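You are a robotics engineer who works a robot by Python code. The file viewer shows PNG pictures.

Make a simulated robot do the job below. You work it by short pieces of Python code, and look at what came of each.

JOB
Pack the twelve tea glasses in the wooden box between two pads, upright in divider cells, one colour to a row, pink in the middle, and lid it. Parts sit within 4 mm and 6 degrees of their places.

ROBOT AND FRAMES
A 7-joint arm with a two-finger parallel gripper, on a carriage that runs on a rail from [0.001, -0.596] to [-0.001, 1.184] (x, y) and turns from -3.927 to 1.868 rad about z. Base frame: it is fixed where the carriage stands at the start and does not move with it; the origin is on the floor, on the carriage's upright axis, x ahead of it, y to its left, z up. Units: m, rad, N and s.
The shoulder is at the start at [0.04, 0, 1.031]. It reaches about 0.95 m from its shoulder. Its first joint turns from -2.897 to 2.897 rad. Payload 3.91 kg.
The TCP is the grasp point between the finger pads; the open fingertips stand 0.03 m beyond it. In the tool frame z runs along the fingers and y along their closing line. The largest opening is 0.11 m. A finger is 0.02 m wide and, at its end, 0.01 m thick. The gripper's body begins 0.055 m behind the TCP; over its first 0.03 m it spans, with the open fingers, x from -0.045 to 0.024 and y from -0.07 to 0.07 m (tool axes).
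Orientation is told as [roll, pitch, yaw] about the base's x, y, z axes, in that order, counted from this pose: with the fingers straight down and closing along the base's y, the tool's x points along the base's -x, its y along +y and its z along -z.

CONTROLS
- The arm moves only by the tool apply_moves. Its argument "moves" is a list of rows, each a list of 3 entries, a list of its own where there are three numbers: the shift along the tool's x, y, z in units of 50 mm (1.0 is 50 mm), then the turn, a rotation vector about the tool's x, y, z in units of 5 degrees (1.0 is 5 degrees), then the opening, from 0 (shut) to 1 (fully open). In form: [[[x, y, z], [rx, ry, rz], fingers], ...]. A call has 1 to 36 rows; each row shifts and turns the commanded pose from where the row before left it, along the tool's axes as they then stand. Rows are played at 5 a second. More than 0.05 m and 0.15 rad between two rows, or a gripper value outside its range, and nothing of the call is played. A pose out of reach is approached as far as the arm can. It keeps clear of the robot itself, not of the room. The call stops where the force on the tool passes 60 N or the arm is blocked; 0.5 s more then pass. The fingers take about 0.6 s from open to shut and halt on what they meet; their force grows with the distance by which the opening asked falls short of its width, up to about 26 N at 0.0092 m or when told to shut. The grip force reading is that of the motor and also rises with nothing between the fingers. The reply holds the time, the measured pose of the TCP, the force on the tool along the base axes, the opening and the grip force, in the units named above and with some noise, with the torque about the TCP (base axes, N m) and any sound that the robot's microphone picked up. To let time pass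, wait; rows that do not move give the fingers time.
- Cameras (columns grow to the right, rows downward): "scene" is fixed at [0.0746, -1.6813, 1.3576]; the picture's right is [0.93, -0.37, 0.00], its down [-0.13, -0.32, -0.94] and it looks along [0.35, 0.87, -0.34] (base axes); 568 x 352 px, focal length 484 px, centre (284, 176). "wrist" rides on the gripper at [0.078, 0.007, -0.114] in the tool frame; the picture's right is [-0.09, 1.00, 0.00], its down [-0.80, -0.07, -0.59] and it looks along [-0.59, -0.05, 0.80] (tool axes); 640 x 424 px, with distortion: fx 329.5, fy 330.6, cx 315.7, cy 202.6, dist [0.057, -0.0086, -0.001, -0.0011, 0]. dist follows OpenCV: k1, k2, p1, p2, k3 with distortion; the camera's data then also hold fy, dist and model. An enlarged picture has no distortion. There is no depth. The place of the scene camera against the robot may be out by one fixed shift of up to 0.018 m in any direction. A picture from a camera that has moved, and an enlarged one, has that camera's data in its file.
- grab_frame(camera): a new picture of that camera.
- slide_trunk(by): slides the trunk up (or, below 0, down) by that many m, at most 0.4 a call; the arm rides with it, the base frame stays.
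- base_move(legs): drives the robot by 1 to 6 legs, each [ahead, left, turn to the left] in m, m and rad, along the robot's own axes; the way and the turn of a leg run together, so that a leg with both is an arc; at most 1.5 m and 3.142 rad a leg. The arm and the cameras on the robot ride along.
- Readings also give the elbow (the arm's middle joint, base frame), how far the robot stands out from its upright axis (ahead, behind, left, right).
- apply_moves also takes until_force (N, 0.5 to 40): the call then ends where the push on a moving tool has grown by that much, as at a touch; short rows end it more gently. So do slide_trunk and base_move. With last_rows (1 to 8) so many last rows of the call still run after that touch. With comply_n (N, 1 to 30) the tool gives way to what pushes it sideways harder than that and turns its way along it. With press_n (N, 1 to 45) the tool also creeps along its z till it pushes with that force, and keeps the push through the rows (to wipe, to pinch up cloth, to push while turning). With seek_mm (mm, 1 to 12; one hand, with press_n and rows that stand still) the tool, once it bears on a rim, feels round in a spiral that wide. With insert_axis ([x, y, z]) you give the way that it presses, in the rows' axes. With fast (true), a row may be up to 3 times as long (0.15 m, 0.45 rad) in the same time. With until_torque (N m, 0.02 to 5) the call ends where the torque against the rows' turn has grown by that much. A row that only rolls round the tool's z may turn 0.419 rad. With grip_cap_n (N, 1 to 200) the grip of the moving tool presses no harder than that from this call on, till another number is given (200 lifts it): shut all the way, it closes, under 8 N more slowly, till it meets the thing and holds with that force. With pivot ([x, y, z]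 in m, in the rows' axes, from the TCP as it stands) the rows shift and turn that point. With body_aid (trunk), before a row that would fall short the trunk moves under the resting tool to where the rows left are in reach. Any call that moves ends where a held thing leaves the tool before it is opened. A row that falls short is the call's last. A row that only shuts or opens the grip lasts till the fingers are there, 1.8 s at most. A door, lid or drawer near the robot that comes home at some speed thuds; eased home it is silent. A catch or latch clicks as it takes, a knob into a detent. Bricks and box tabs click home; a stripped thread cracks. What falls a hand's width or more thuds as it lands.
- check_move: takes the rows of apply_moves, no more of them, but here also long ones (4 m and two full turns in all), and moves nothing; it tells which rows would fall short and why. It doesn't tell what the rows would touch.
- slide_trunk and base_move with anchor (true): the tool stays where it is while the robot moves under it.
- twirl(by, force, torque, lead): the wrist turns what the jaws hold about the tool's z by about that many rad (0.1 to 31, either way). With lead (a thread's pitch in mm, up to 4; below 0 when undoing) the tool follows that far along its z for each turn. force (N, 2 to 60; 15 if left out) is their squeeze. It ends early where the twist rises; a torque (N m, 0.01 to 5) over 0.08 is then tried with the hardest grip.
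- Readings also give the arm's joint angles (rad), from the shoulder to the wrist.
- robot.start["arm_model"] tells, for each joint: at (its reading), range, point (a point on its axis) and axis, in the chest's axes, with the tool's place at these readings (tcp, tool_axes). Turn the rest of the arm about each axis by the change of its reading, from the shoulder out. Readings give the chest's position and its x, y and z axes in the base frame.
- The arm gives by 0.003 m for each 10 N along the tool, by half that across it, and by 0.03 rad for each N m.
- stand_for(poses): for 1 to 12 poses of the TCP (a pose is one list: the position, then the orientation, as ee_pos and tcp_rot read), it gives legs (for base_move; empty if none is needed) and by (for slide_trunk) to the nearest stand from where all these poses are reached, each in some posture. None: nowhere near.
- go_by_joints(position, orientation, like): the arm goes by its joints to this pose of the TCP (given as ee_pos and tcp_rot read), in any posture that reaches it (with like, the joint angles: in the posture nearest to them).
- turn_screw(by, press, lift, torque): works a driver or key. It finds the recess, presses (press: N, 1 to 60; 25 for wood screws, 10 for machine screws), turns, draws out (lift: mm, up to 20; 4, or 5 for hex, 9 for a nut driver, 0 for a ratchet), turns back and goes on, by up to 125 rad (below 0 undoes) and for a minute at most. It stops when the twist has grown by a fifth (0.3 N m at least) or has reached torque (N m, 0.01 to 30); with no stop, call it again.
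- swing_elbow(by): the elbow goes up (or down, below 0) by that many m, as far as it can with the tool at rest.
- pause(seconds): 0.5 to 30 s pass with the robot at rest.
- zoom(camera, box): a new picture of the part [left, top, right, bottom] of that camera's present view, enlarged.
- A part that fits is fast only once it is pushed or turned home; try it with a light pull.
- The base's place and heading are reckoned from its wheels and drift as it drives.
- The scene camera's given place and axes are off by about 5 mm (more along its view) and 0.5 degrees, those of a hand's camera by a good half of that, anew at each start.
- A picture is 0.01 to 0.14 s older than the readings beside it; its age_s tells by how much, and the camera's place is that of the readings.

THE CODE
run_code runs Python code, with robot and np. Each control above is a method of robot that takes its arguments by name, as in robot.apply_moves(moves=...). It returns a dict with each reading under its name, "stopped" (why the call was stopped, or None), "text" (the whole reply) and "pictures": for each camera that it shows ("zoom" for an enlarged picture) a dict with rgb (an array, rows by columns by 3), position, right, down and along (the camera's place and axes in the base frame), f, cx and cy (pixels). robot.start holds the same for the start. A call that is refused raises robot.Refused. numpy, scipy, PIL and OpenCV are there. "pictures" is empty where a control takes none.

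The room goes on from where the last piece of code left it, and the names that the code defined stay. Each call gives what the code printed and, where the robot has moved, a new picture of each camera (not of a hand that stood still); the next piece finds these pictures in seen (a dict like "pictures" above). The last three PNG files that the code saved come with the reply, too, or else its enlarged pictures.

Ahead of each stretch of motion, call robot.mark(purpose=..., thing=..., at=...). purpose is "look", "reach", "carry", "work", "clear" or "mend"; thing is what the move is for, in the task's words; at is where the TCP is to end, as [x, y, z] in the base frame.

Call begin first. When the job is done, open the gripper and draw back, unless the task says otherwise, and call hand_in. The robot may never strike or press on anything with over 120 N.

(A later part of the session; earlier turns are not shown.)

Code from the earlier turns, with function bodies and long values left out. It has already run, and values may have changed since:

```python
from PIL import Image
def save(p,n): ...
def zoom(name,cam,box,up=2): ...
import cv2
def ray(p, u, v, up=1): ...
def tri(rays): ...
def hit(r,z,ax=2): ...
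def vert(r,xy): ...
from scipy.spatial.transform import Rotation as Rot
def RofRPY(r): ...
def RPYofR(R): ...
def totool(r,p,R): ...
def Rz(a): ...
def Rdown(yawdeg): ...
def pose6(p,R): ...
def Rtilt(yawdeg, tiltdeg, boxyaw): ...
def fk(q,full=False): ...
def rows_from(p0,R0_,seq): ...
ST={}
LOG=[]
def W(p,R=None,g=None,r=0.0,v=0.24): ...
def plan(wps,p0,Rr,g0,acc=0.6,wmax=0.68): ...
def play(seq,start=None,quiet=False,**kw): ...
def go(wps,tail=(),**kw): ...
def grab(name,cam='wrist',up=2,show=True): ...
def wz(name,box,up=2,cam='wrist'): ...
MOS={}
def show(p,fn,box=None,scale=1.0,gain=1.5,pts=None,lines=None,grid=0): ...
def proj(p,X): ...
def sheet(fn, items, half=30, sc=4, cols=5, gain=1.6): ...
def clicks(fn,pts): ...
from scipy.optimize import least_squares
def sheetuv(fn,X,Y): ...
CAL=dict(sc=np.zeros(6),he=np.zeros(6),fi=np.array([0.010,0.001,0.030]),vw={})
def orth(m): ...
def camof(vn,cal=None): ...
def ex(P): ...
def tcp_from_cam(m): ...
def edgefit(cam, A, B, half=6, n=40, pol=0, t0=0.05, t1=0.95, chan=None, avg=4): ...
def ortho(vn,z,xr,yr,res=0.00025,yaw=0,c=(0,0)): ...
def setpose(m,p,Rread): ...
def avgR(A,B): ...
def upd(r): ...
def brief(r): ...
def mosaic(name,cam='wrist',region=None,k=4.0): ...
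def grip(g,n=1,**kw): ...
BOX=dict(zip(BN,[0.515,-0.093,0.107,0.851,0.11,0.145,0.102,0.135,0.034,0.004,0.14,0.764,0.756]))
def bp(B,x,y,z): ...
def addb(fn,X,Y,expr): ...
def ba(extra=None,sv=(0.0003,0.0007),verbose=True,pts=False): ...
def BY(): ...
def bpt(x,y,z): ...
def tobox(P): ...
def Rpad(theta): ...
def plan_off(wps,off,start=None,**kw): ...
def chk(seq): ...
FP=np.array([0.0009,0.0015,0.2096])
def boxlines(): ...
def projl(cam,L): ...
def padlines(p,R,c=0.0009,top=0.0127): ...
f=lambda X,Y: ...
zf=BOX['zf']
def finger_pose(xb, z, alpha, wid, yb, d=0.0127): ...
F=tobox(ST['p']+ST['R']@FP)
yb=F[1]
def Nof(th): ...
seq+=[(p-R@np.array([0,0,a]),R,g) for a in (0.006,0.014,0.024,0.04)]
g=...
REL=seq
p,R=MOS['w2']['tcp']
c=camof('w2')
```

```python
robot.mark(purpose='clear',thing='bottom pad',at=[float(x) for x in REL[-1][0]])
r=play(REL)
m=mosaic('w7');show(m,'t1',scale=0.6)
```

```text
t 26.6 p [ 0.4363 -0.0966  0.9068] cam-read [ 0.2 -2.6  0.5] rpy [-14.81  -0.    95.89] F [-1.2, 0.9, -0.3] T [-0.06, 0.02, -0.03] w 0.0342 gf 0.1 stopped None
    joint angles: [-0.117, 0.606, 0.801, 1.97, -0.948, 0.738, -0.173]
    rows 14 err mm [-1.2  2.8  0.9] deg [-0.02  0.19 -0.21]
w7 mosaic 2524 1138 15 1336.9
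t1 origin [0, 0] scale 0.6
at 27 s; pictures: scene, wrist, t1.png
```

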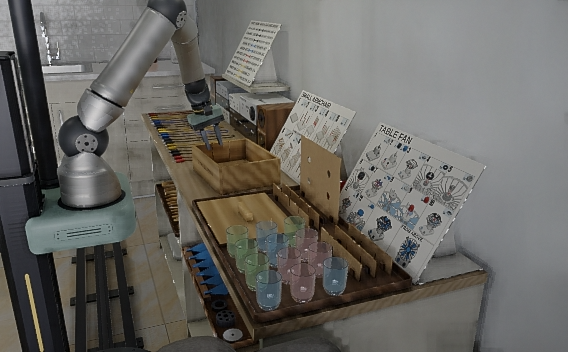

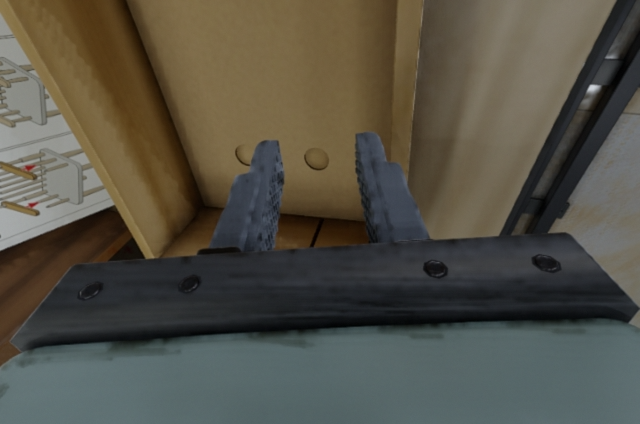

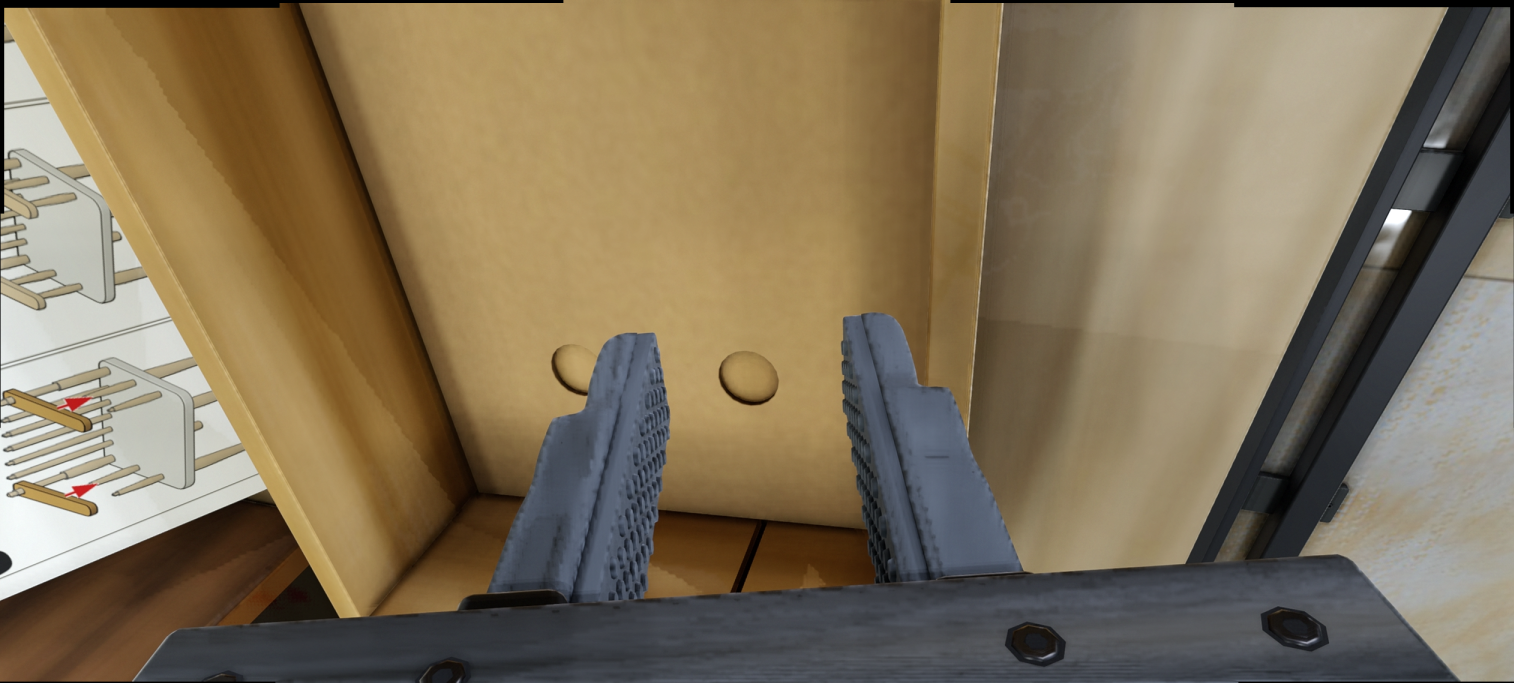

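```python
c=camof('w7')
for uv in [(478,492),(749,377),(860,528),(300,5)]: print(uv,tobox(hit(ray(c,*uv,0.6),zf+0.003)))
L=boxlines()+[[bpt(a*0.0985,b*0.131,zf+0.003) for a,b in((-1,-1),(1,-1),(1,1),(-1,1),(-1,-1))]]
show(MOS['w7'],'t1',[0,0,1800,1100],0.7,lines=projl(c,L))
robot.mark(purpose='reach',thing='first long divider',at=[0.5752,-0.4652,0.8187])
r=go([W([0.47,-0.22,0.925],Rdown(93),0.22,r=0.08),W([0.5752,-0.4652,0.895],Rdown(90),0.17,r=0.035),W([0.5752,-0.4652,0.8187],v=0.1)])
m=mosaic('w8',region=[200,0,480,285]);show(m,'t2')
```

```text
(478, 492) [0.0984 0.1337 0.7702]
(749, 377) [-0.0345  0.0681  0.7702]
(860, 528) [-0.0735  0.1336  0.7702]
(300, 5) [ 0.0977 -0.0559  0.7702]
t1 origin [0, 0] scale 0.7
t 29.7 p [ 0.5778 -0.466   0.8172] cam-read [-1.8 -3.7  0.9] rpy [-0.17 -0.24 90.29] F [-0.1, 0.3, 0.3] T [0.03, 0.01, 0.02] w 0.019 gf 0.1 stopped None
    joint angles: [0.632, 0.916, 0.773, 1.731, -0.826, 0.846, -1.059]
    rows 13 err mm [ 2.6 -0.8 -1.5] deg [ 0.24 -0.17  0.29]
w8 mosaic 1119 1128 6 1326.3000000000002
t2 origin [0, 0] scale 1.0
at 30 s; pictures: scene, wrist, t1.png, t2.png
```

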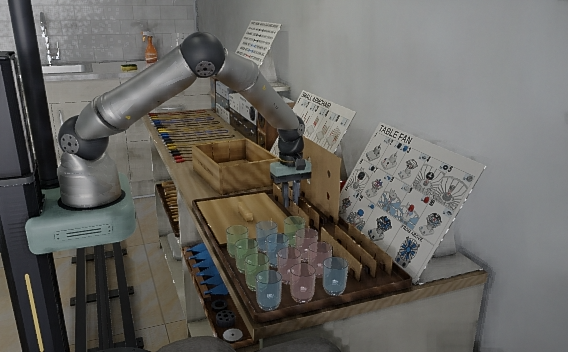

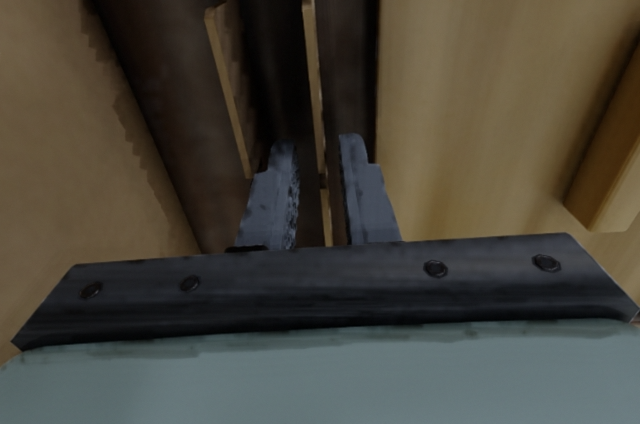

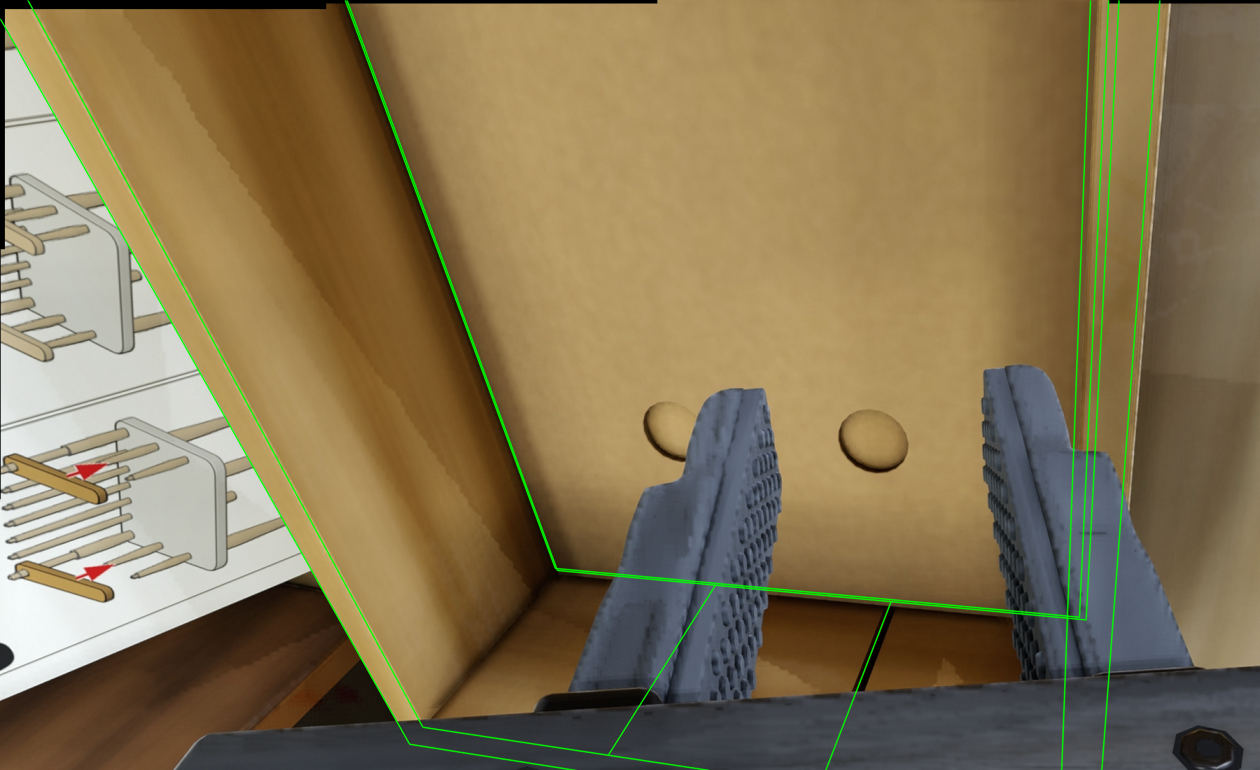

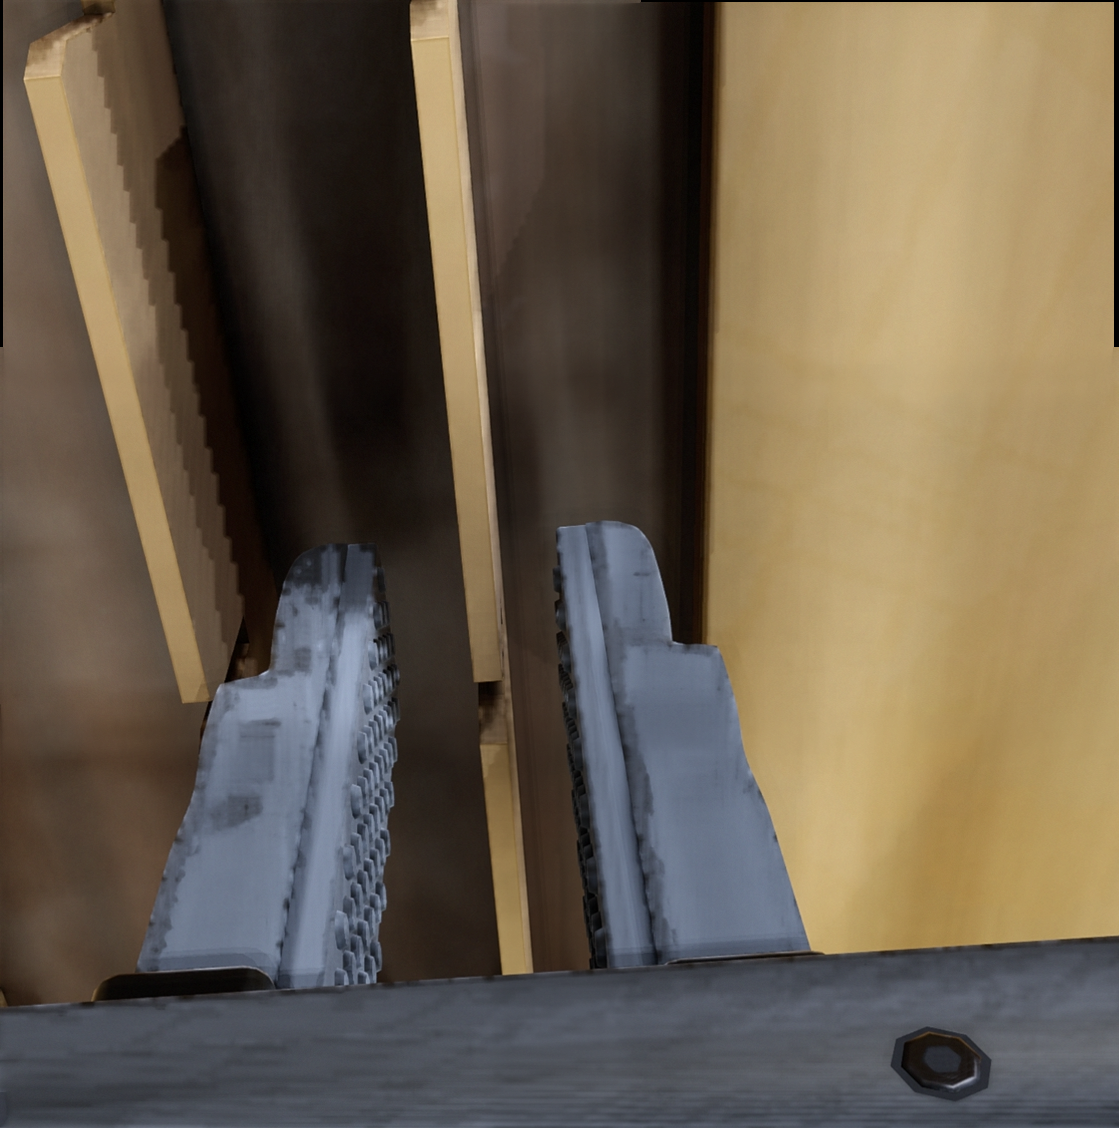

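```python
c=camof('w8');p,R=MOS['w8']['tcp']
for z in (0.8075,0.8087,0.8100):
    print(z)
    for uv in [(431,38),(486,681),(494,743),(44,78),(194,701),(514,970)]:
        X=hit(ray(c,*uv),z);print('  ',uv,X,(R.T@(X-p)*1e3).round(1))
```

```text
0.8075
   (431, 38) [ 0.5761 -0.5278  0.8075] [61.9  2.   9.4]
   (486, 681) [ 0.5764 -0.4685  0.8075] [2.5 1.5 9.7]
   (494, 743) [ 0.5761 -0.4605  0.8075] [-5.5  1.7  9.7]
   (44, 78) [ 0.6073 -0.5277  0.8075] [ 61.9 -29.1   9.5]
   (194, 701) [ 0.6076 -0.4686  0.8075] [  2.8 -29.8   9.8]
   (514, 970) [ 0.5761 -0.4262  0.8075] [-39.7   1.5   9.9]
0.8087
   (431, 38) [ 0.5761 -0.528   0.8087] [62.   2.   8.2]
   (486, 681) [ 0.5763 -0.4692  0.8087] [3.2 1.5 8.5]
   (494, 743) [ 0.5761 -0.4613  0.8087] [-4.6  1.7  8.5]
   (44, 78) [ 0.6069 -0.5279  0.8087] [ 62.1 -28.8   8.3]
   (194, 701) [ 0.6072 -0.4693  0.8087] [  3.5 -29.4   8.6]
   (514, 970) [ 0.5761 -0.4274  0.8087] [-38.6   1.5   8.7]
0.81
   (431, 38) [ 0.576  -0.5281  0.81  ] [62.2  2.1  6.9]
   (486, 681) [ 0.5763 -0.47    0.81  ] [4.  1.6 7.2]
   (494, 743) [ 0.576  -0.4622  0.81  ] [-3.8  1.8  7.2]
   (44, 78) [ 0.6065 -0.528   0.81  ] [ 62.2 -28.4   7. ]
   (194, 701) [ 0.6068 -0.4701  0.81  ] [  4.3 -29.    7.3]
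   (514, 970) [ 0.576  -0.4286  0.81  ] [-37.3   1.6   7.4]
at 30 s; pictures: none, as the robot has not moved
```

```python
p=ST['p']+[-0.0014,0,0]
play([(p,Rdown(90.05),0.1),(p,Rdown(90.05),0.0),(p,Rdown(90.05),0.0),(p,Rdown(90.05),0.0)])
SO=np.array([-0.0007,0,0.0525])  # strip's bottom centre in the tool
tgt=bpt(BOX['gs'],0,BOX['zr']+0.006);Rb=Rdown(90+BY())
robot.mark(purpose='carry',thing='first long divider',at=[float(x) for x in bpt(BOX['gs'],0,zf+0.003)-Rb@SO])
P=tgt-Rb@SO
r=go([W([ST['p'][0],ST['p'][1],0.93],r=0.05,v=0.15),W(P+[0,0,0.022],Rb,r=0.018),W(P,v=0.06)])
m=mosaic('w9');show(m,'t1',scale=0.6,lines=projl(camof('w9'),boxlines()))
m=mosaic('s9','scene',[186,125,286,195],k=6.0)
def striplines(p,R,so,L=0.138,H=0.044):
    return [[p+R@(so+np.array([a*L,0,-b*H])) for a,b in((-1,0),(1,0),(1,1),(-1,1),(-1,0))]]
show(m,'t2',scale=2.2)
show(m,'t3',scale=2.2,lines=projl(camof('s9'),boxlines()+striplines(ST['p'],ST['R'],SO)))
```

```text
t 30.5 p [ 0.5754 -0.4663  0.8178] cam-read [ 0.4 -1.7 -0.6] rpy [ 0.42  0.07 89.83] F [-0.2, -0.5, 0.3] T [-0.05, 0.0, 0.0] w 0.0023 gf 25.9 stopped None
    mean force: [-0.2, 0.02, 0.12]
    joint angles: [0.625, 0.916, 0.768, 1.728, -0.82, 0.859, -1.052]
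    rows 4 err mm [-1.  -0.3  0.6] deg [-0.07  0.42 -0.22]
t 33.6 p [ 0.5463 -0.0883  0.9101] cam-read [-0.9 -1.6 -1.4] rpy [-0.3   0.19 96.  ] F [-0.5, 1.2, -0.2] T [-0.04, -0.02, 0.0] w 0.0023 gf 26.1 stopped None
    joint angles: [-0.07, 0.922, 0.869, 1.433, -0.744, 1.131, -0.621]
    rows 13 err mm [-1.3  1.6  0.5] deg [-0.16 -0.32 -0.1 ]
w9 mosaic 2524 1138 15 1336.9
t1 origin [0, 0] scale 0.6
s9 mosaic 601 420 4 2888.05
t2 origin [0, 0] scale 2.2
t3 origin [0, 0] scale 2.2
at 34 s; pictures: scene, wrist, t1.png, t2.png, t3.png
```

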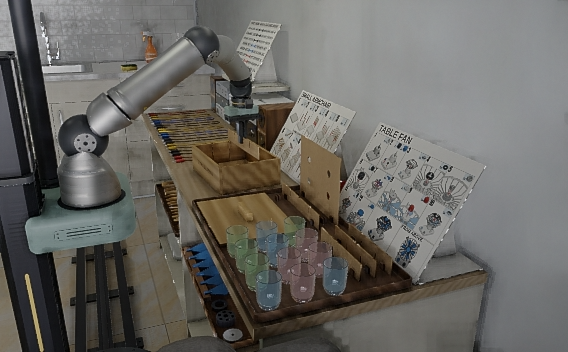

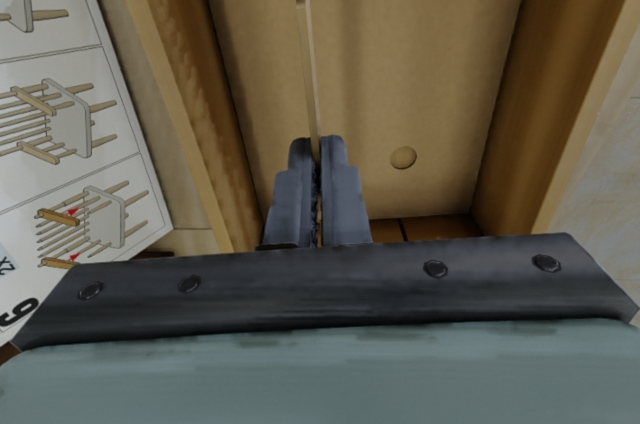

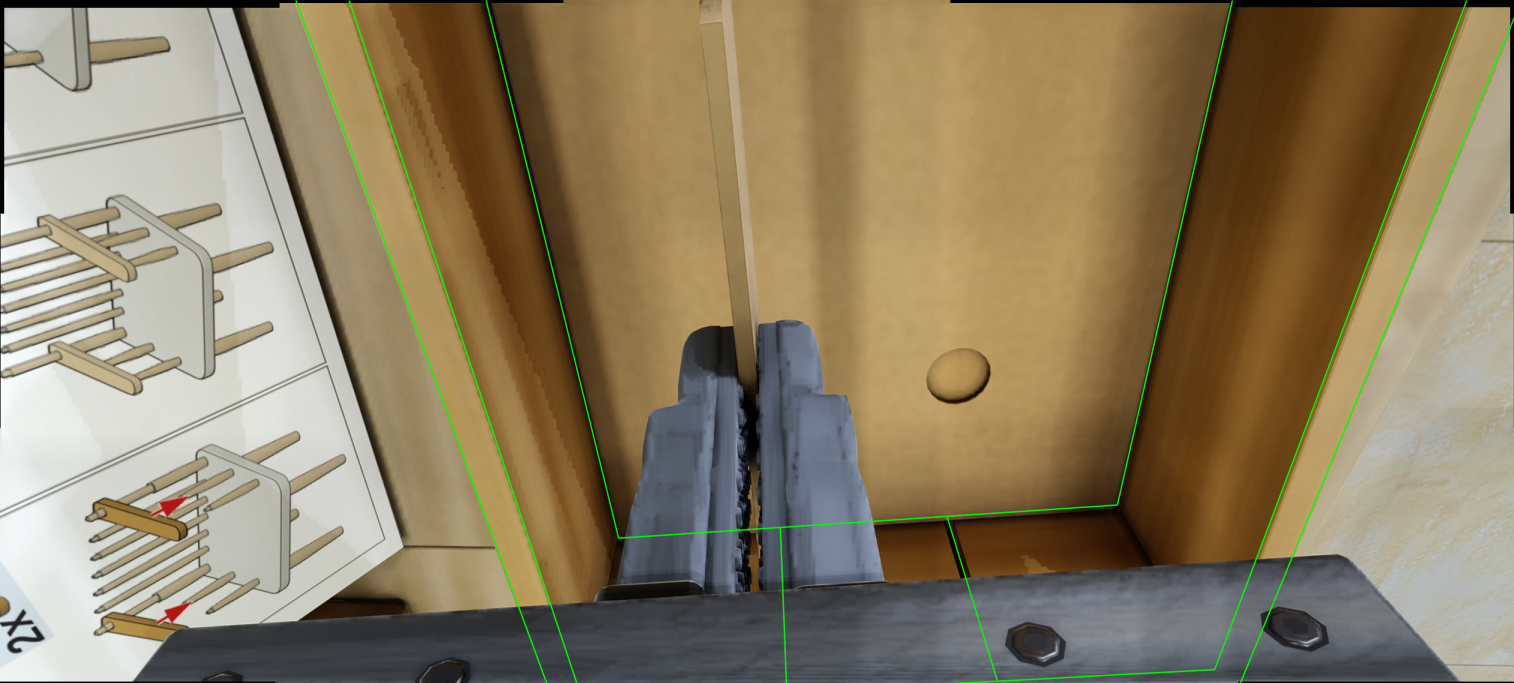

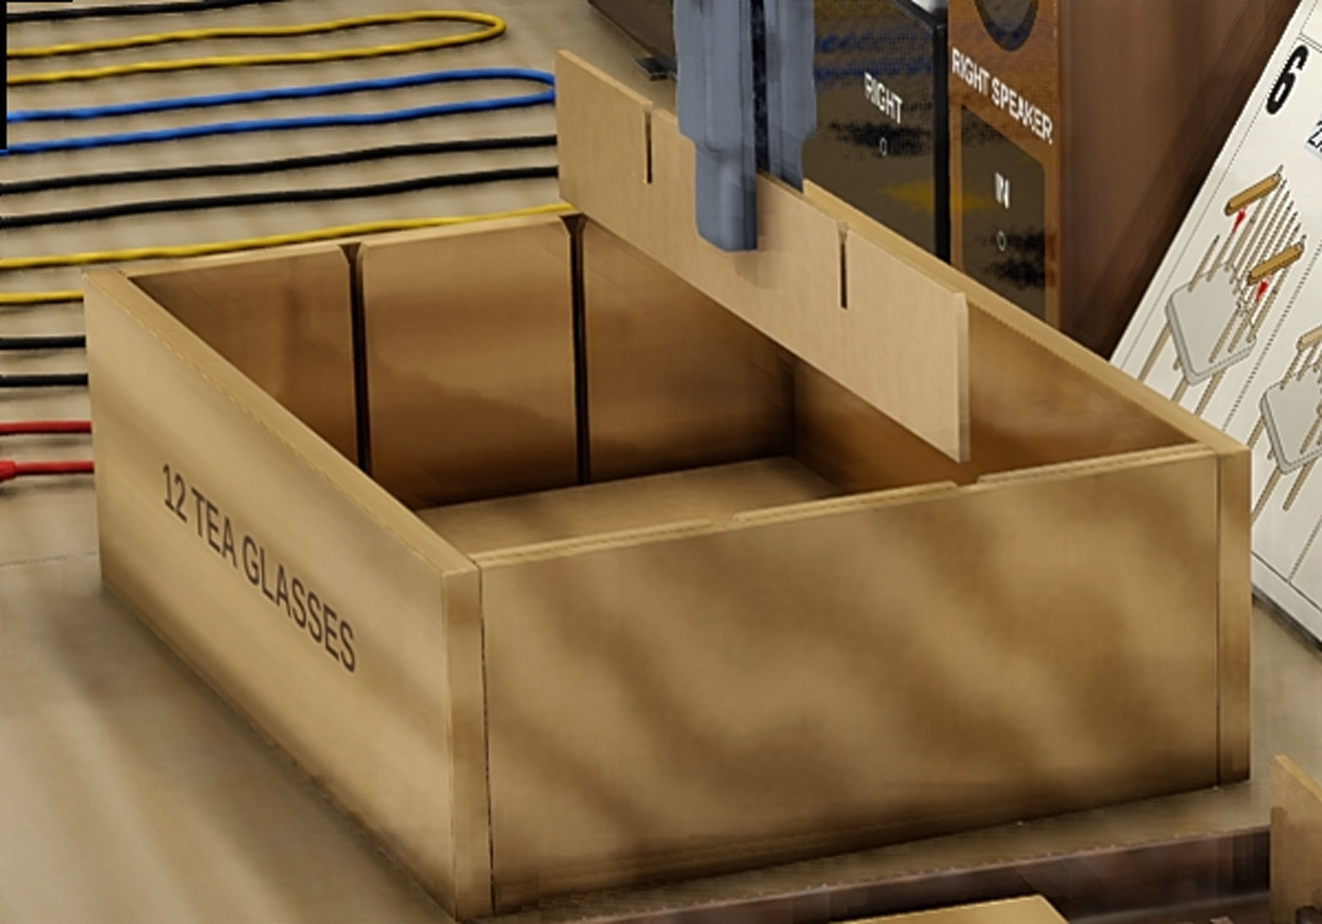

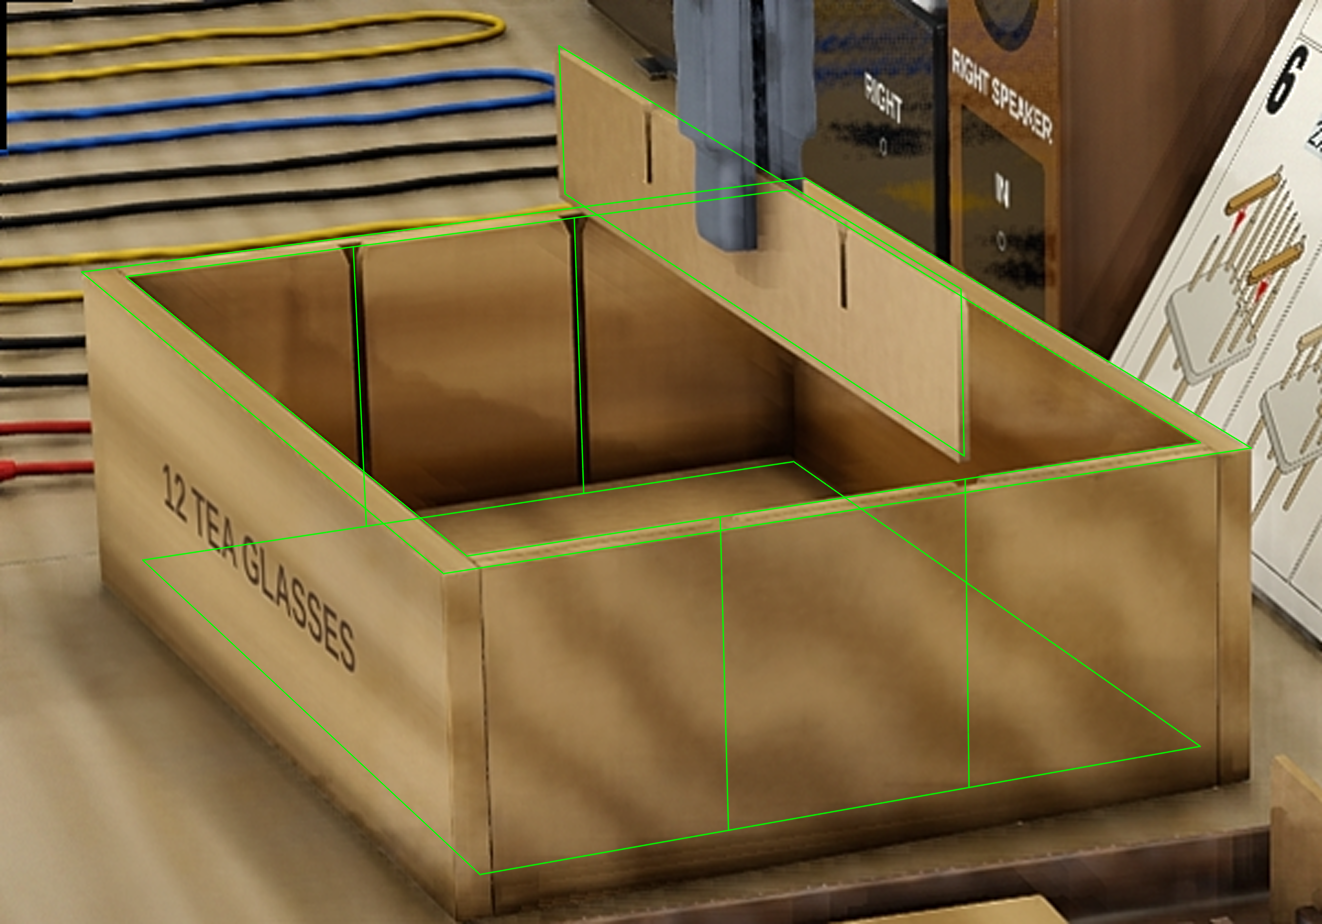

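```python
def seg_pts(cam,A,B,excl=None,**kw):
    # clip to the picture, sample edge points
    P=np.linspace(A,B,200);ok=(P-cam['position'])@cam['along']>0.03;uv=proj(cam,P);h,w=cam['rgb'].shape[:2]
    ok&=(uv[:,0]>25)&(uv[:,0]<w-25)&(uv[:,1]>25)&(uv[:,1]<h-25)
    if ok.sum()<5: return np.zeros((0,2))
    P=P[ok];E=edgefit(cam,P[0],P[-1],t0=0.02,t1=0.98,**kw)
    if len(E) and excl is not None: E=E[~excl(E)]
    return E
def gripmask(vn):
    m=MOS[vn];c=camof(vn,dict(CAL,vw={}));p,R=m['tcp'];h=m['w']/2;M=np.zeros(m['rgb'].shape[:2],np.uint8)
    def add(pts): cv2.fillConvexPoly(M,cv2.convexHull(proj(c,[p+R@np.array(q) for q in pts]).astype(np.int32)),1)
    for s in(-1,1):
        add([(x,s*(h+y),z) for x in(-.011,.011) for y in(-.001,.012) for z in(0,.031)])
        add([(x,s*(h+y),z) for x in(-.012,.012) for y in(-.001,.018) for z in(.004,-.055)])
    add([(x,y,z) for x in(-.02,.0235) for y in(-.058,.058) for z in(-.055,-.075)])
    M=cv2.dilate(M,np.ones((15,15),np.uint8))
    return lambda E:M[E[:,1].astype(int).clip(0,M.shape[0]-1),E[:,0].astype(int).clip(0,M.shape[1]-1)]>0
def localize(vn,segs,pts=(),halves=(12,5),sv=(0.002,0.002),draw=None,scale=0.6):
    CAL['vw'][vn]=np.zeros(6);ex_=gripmask(vn)
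    for half in halves:
        cam=camof(vn);data=[]
        for A,B,pol in segs:
            E=seg_pts(cam,A,B,ex_,half=half,pol=pol,n=25)
            if len(E)>2: data.append((A,B,E))
        def res(x,det=False):
            c=camof(vn,dict(CAL,vw={vn:x}));out=[]
            for A,B,E in data:
                n=np.cross(A-c['position'],B-c['position']);n=np.array([n@c['right'],n@c['down'],n@c['along']]);n/=np.linalg.norm(n[:2])
                out.append(((E[:,0]-c['cx'])*n[0]+(E[:,1]-c['cy'])*n[1]+c['f']*n[2])/3.0)
            for X,uv in pts: out.append((proj(c,X)[0]-uv)/1.5)
            if det: return out
            return np.concatenate(out+[x[:3]/sv[0],x[3:]/sv[1]])
        s=least_squares(res,CAL['vw'][vn],x_scale=1e-3,loss='soft_l1',f_scale=0.7);CAL['vw'][vn]=s.x
    sd=np.sqrt(np.diag(np.linalg.inv(s.jac.T@s.jac)))
    print(vn,'corr',(s.x*1e3).round(2),'sd',(sd*1e3).round(2),'res',[(round(float(np.median(o)*3),1),round(float(np.std(o)*3),1),len(o)) for o in res(s.x,True)])
    if draw: show(MOS[vn],draw,scale=scale,pts=np.concatenate([d[2] for d in data]),lines=projl(camof(vn),[[A,B] for A,B,_ in segs]))
    p,R=MOS[vn]['tcp'];return p+s.x[:3],Rot.from_rotvec(s.x[3:]).as_matrix()@R
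def rimsegs():
    B=BOX;return [(bpt(x,-0.13,B['zr']),bpt(x,0.13,B['zr']),0) for x in (B['ow'],B['iw'],-B['iw'],-B['ow'])]
k=1/0.6
sheet('sh6',[('w9','g',(949*k,520*k)),('w9','hole',(958*k,376*k)),('w9','NW',(1120*k,510*k)),('w7','hole',(749*k,377*k)),('w9','slot',(711*k,22*k))],half=60,sc=2.5 if False else 3,cols=3)
pt,Rt=localize('w9',rimsegs(),draw='t1')
print(tobox(pt+Rt@SO),np.degrees(RPYofR(Rt)))
```

```text
w9 corr [-0.01 -0.   -0.9   0.95  0.28 -0.68] sd [0.33 1.99 0.15 1.89 1.99 1.33] res [(-0.9, 0.7, 22), (1.2, 0.8, 22), (-1.5, 0.1, 20), (1.4, 0.2, 20)]
t1 origin [0, 0] scale 0.6
[0.0327 0.0016 0.8567] [-0.2921  0.134  95.9614]
at 34 s; pictures: sh6.png, t1.png
```

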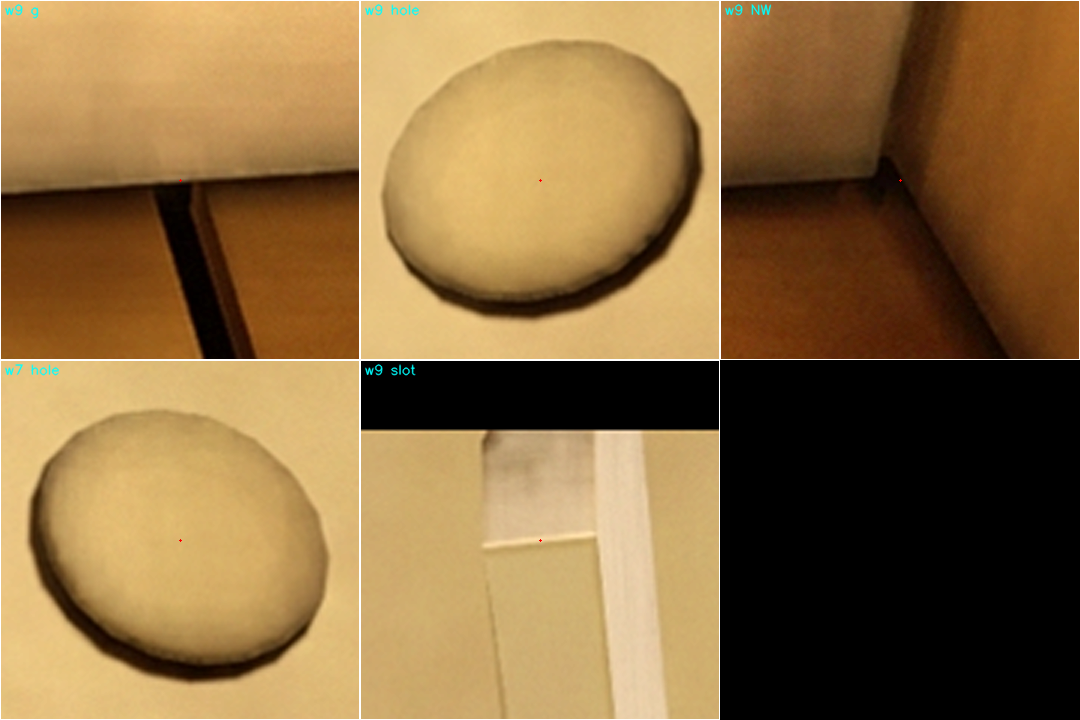

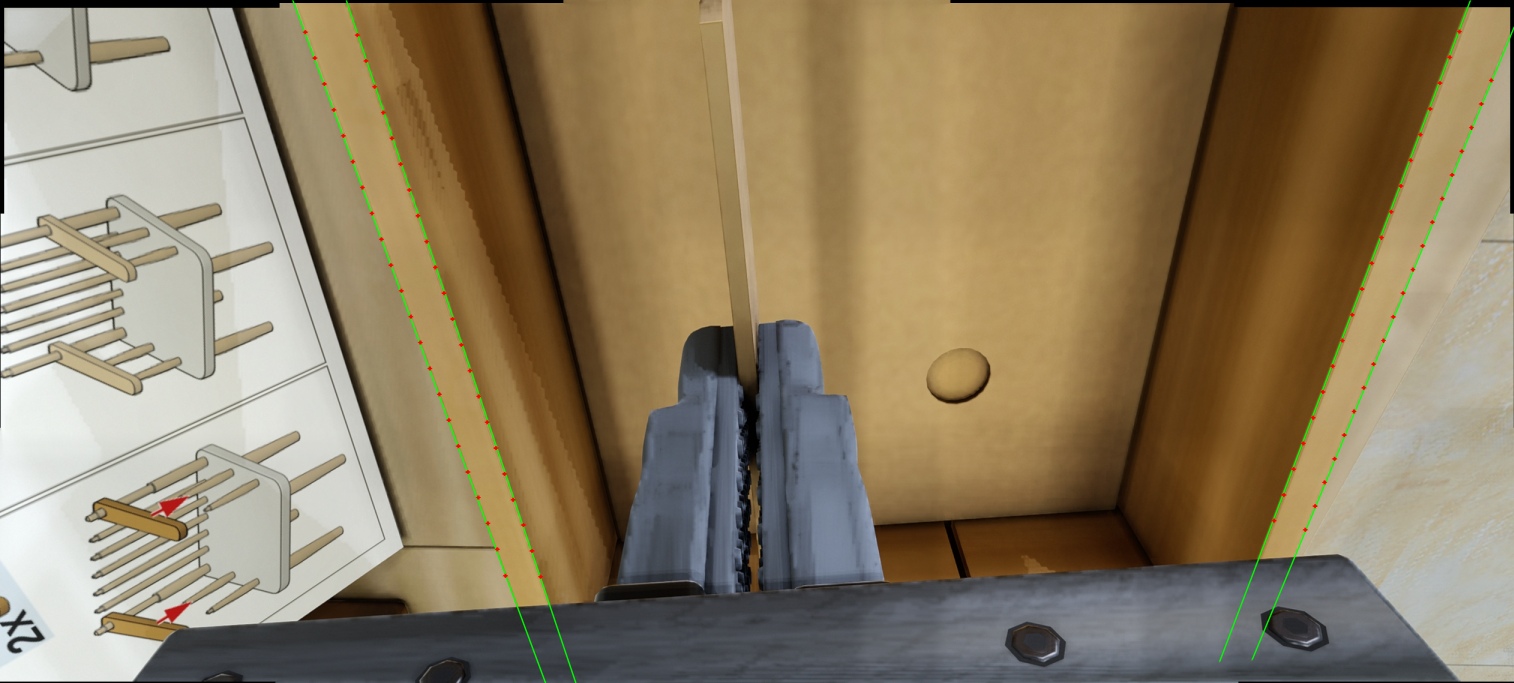

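```python
B=BOX
def gsegs(sx): return [(bpt(sx*B['gs']+d,B['il'],zf+0.008),bpt(sx*B['gs']+d,B['il'],B['zr']-0.008),0) for d in (0.0021,)]
_,uv=sheetuv('sh6',884,156)
pt,Rt=localize('w9',rimsegs(),pts=[(bpt(-B['iw'],B['il'],zf),uv)])
print(tobox(pt+Rt@SO),np.degrees(RPYofR(Rt)))
c=camof('w9')
for X,Y,z in [(876,176,zf+0.003),(541,172,zf+0.003),(180,182,zf+0.003)]: print(tobox(hit(ray(c,*sheetuv('sh6',X,Y)[1]),z)))
print('w7 hole',tobox(hit(ray(camof('w7'),*sheetuv('sh6',184,537)[1]),zf+0.003)))
c0=camof('w9',dict(CAL,vw={}));print('slot',hit(totool(ray(c0,*sheetuv('sh6',540,540)[1]),*MOS['w9']['tcp']),0.0085)*1e3)
```

```text
w9 corr [ 0.01  0.24 -0.94  0.95  0.81  0.03] sd [0.31 0.65 0.17 1.83 2.35 1.22] res [(-0.8, 0.8, 22), (1.2, 1.0, 22), (-1.7, 0.3, 20), (1.3, 0.3, 20), (2.3, 1.8, 2)]
[0.0327 0.0019 0.8567] [-0.2614  0.1307 96.0017]
[-0.0983  0.1338  0.7702]
[-0.0333  0.0679  0.7702]
[-0.0337  0.1339  0.7702]
w7 hole [-0.0349  0.0679  0.7702]
slot [62.3729 -0.0012  8.5   ]
at 34 s; pictures: none, as the robot has not moved
```

```python
DV=pt-ST['p']   # vision minus reading here
def rep(so,L=0.138):
    p=ST['p']+DV;print('   in box',tobox(p+ST['R']@so),'ends',tobox(p+ST['R']@(so+[L,0,0])),tobox(p+ST['R']@(so-[L,0,0])))
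P0=bpt(B['gs'],0.0003,0)-Rb@SO-DV
r=go([W(P0+[0,0,B['zr']+0.002],Rb,v=0.025),W(P0+[0,0,B['zr']-0.012],v=0.025)],until_force=4.0)
rep(SO)
m=mosaic('s10','scene',[186,125,286,195],k=6.0);show(m,'t2',scale=2.2)
```

```text
t 34.8 p [ 0.5479 -0.0905  0.8919] cam-read [-0.2 -1.7  0. ] rpy [ 0.18 -0.03 96.02] F [0.2, 0.3, 0.2] T [-0.01, 0.01, -0.01] w 0.0023 gf 26.1 stopped None
    joint angles: [-0.072, 0.948, 0.853, 1.436, -0.752, 1.105, -0.623]
    rows 4 err mm [ 0.3 -0.6 -0.7] deg [ 0.01  0.18 -0.08]
   in box [ 0.0337 -0.0003  0.8385] ends [ 0.0335 -0.1383  0.8384] [0.0339 0.1377 0.8385]
s10 mosaic 601 420 4 2888.05
t2 origin [0, 0] scale 2.2
at 35 s; pictures: scene, wrist, t2.png
```

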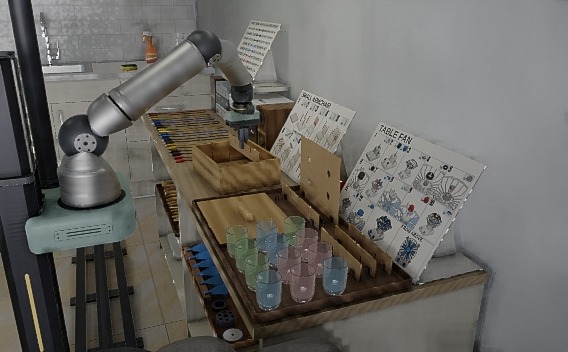

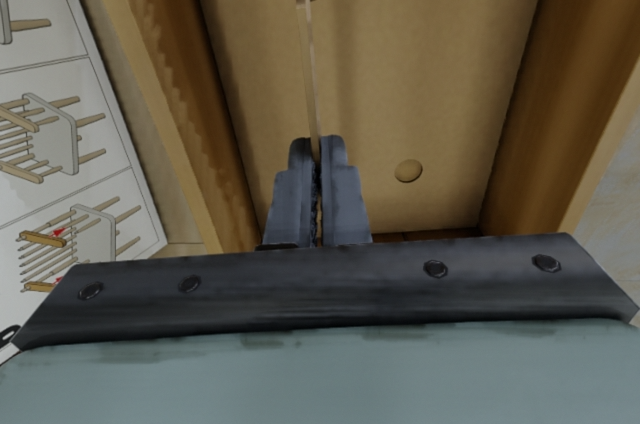

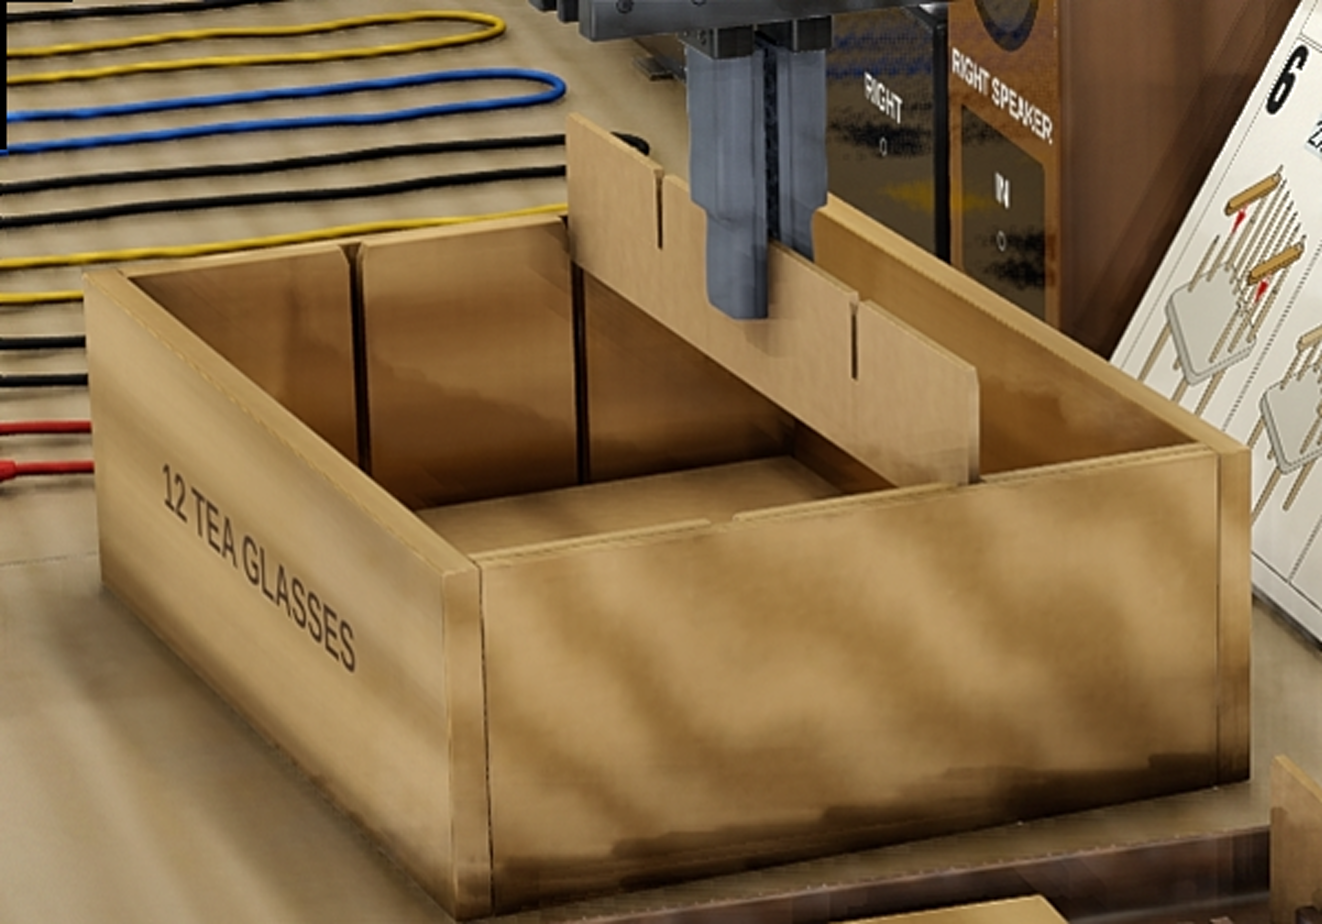

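```python
r=go([W(P0+[0,0,zf+0.003-0.0005],Rb,v=0.04)],until_force=4.0)
rep(SO)
m=mosaic('s11','scene',[186,125,286,195],k=6.0);show(m,'t2',scale=2.2,lines=projl(camof('s11'),boxlines()[:2]))
```

```text
t 37.4 p [ 0.547  -0.0891  0.8491] cam-read [ 0.  -1.3 -0.8] rpy [ 0.16  0.06 96.02] F [0.0, -0.6, 0.3] T [-0.02, -0.02, 0.01] w 0.0023 gf 26.4 stopped stopped in row 7: the force on the tool changed by as much as was asked; the commanded pose now lies on the row's line, as far along as the tool got
    joint angles: [-0.096, 1.0, 0.808, 1.449, -0.784, 1.035, -0.602]
    stopped in row 7: the force on the tool changed by as much as was asked; the commanded pose now lies on the row's line, as far along as the tool got
    rows 9 err mm [-0.6  0.8 25.9] deg [-0.08  0.15 -0.08]
   in box [0.033  0.0011 0.7957] ends [ 0.0328 -0.1369  0.7958] [0.0332 0.1391 0.7955]
s11 mosaic 601 420 4 2888.05
t2 origin [0, 0] scale 2.2
at 37 s; pictures: scene, wrist, t2.png
```

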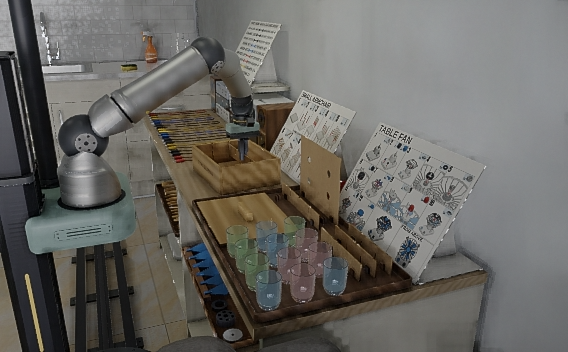

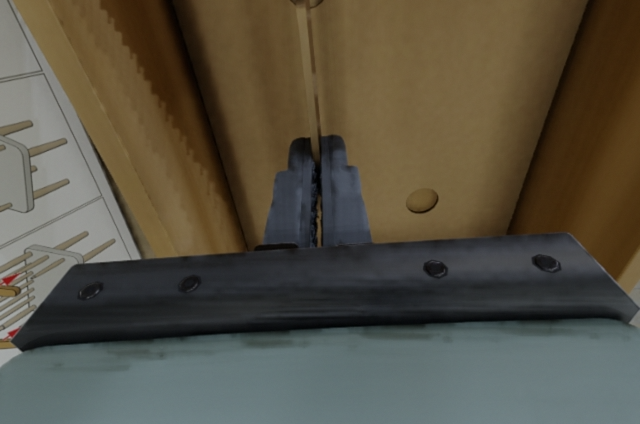

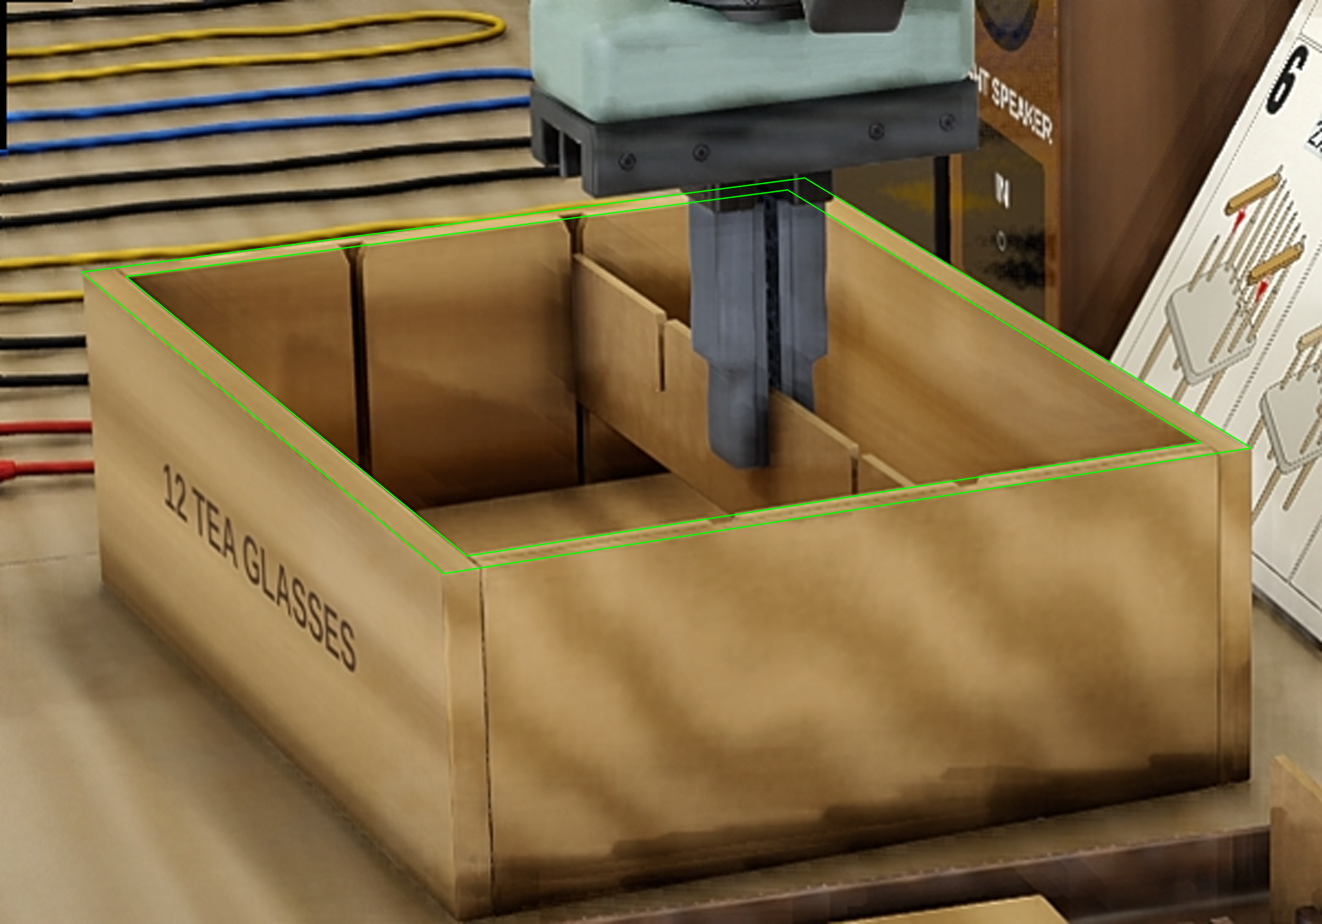

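```python
P0=bpt(B['gs'],-0.0002,0)-Rb@SO-DV
r=go([W(P0+[0,0,0.791],Rb,v=0.025),W(P0+[0,0,zf+0.003-0.0005],Rb,v=0.025)],until_force=6.0)
rep(SO)
m=mosaic('s11','scene',[186,125,286,195],k=6.0);show(m,'t2',scale=2.2,lines=projl(camof('s11'),boxlines()[:2]))
```

```text
t 39.0 p [ 0.5481 -0.0916  0.8239] cam-read [ 0.8  0.5 -0.7] rpy [-0.02  0.08 96.24] F [-1.2, -0.3, 1.8] T [-0.29, -0.05, -0.03] w 0.0023 gf 26.1 stopped None
    joint angles: [-0.108, 1.035, 0.778, 1.45, -0.806, 0.995, -0.595]
    rows 6 err mm [ 0.5 -1.2  0.7] deg [-0.07 -0.03  0.14]
   in box [ 0.0339 -0.0016  0.7705] ends [ 0.0343 -0.1396  0.7706] [0.0336 0.1364 0.7703]
s11 mosaic 601 420 4 2888.05
t2 origin [0, 0] scale 2.2
at 39 s; pictures: scene, wrist, t2.png
```

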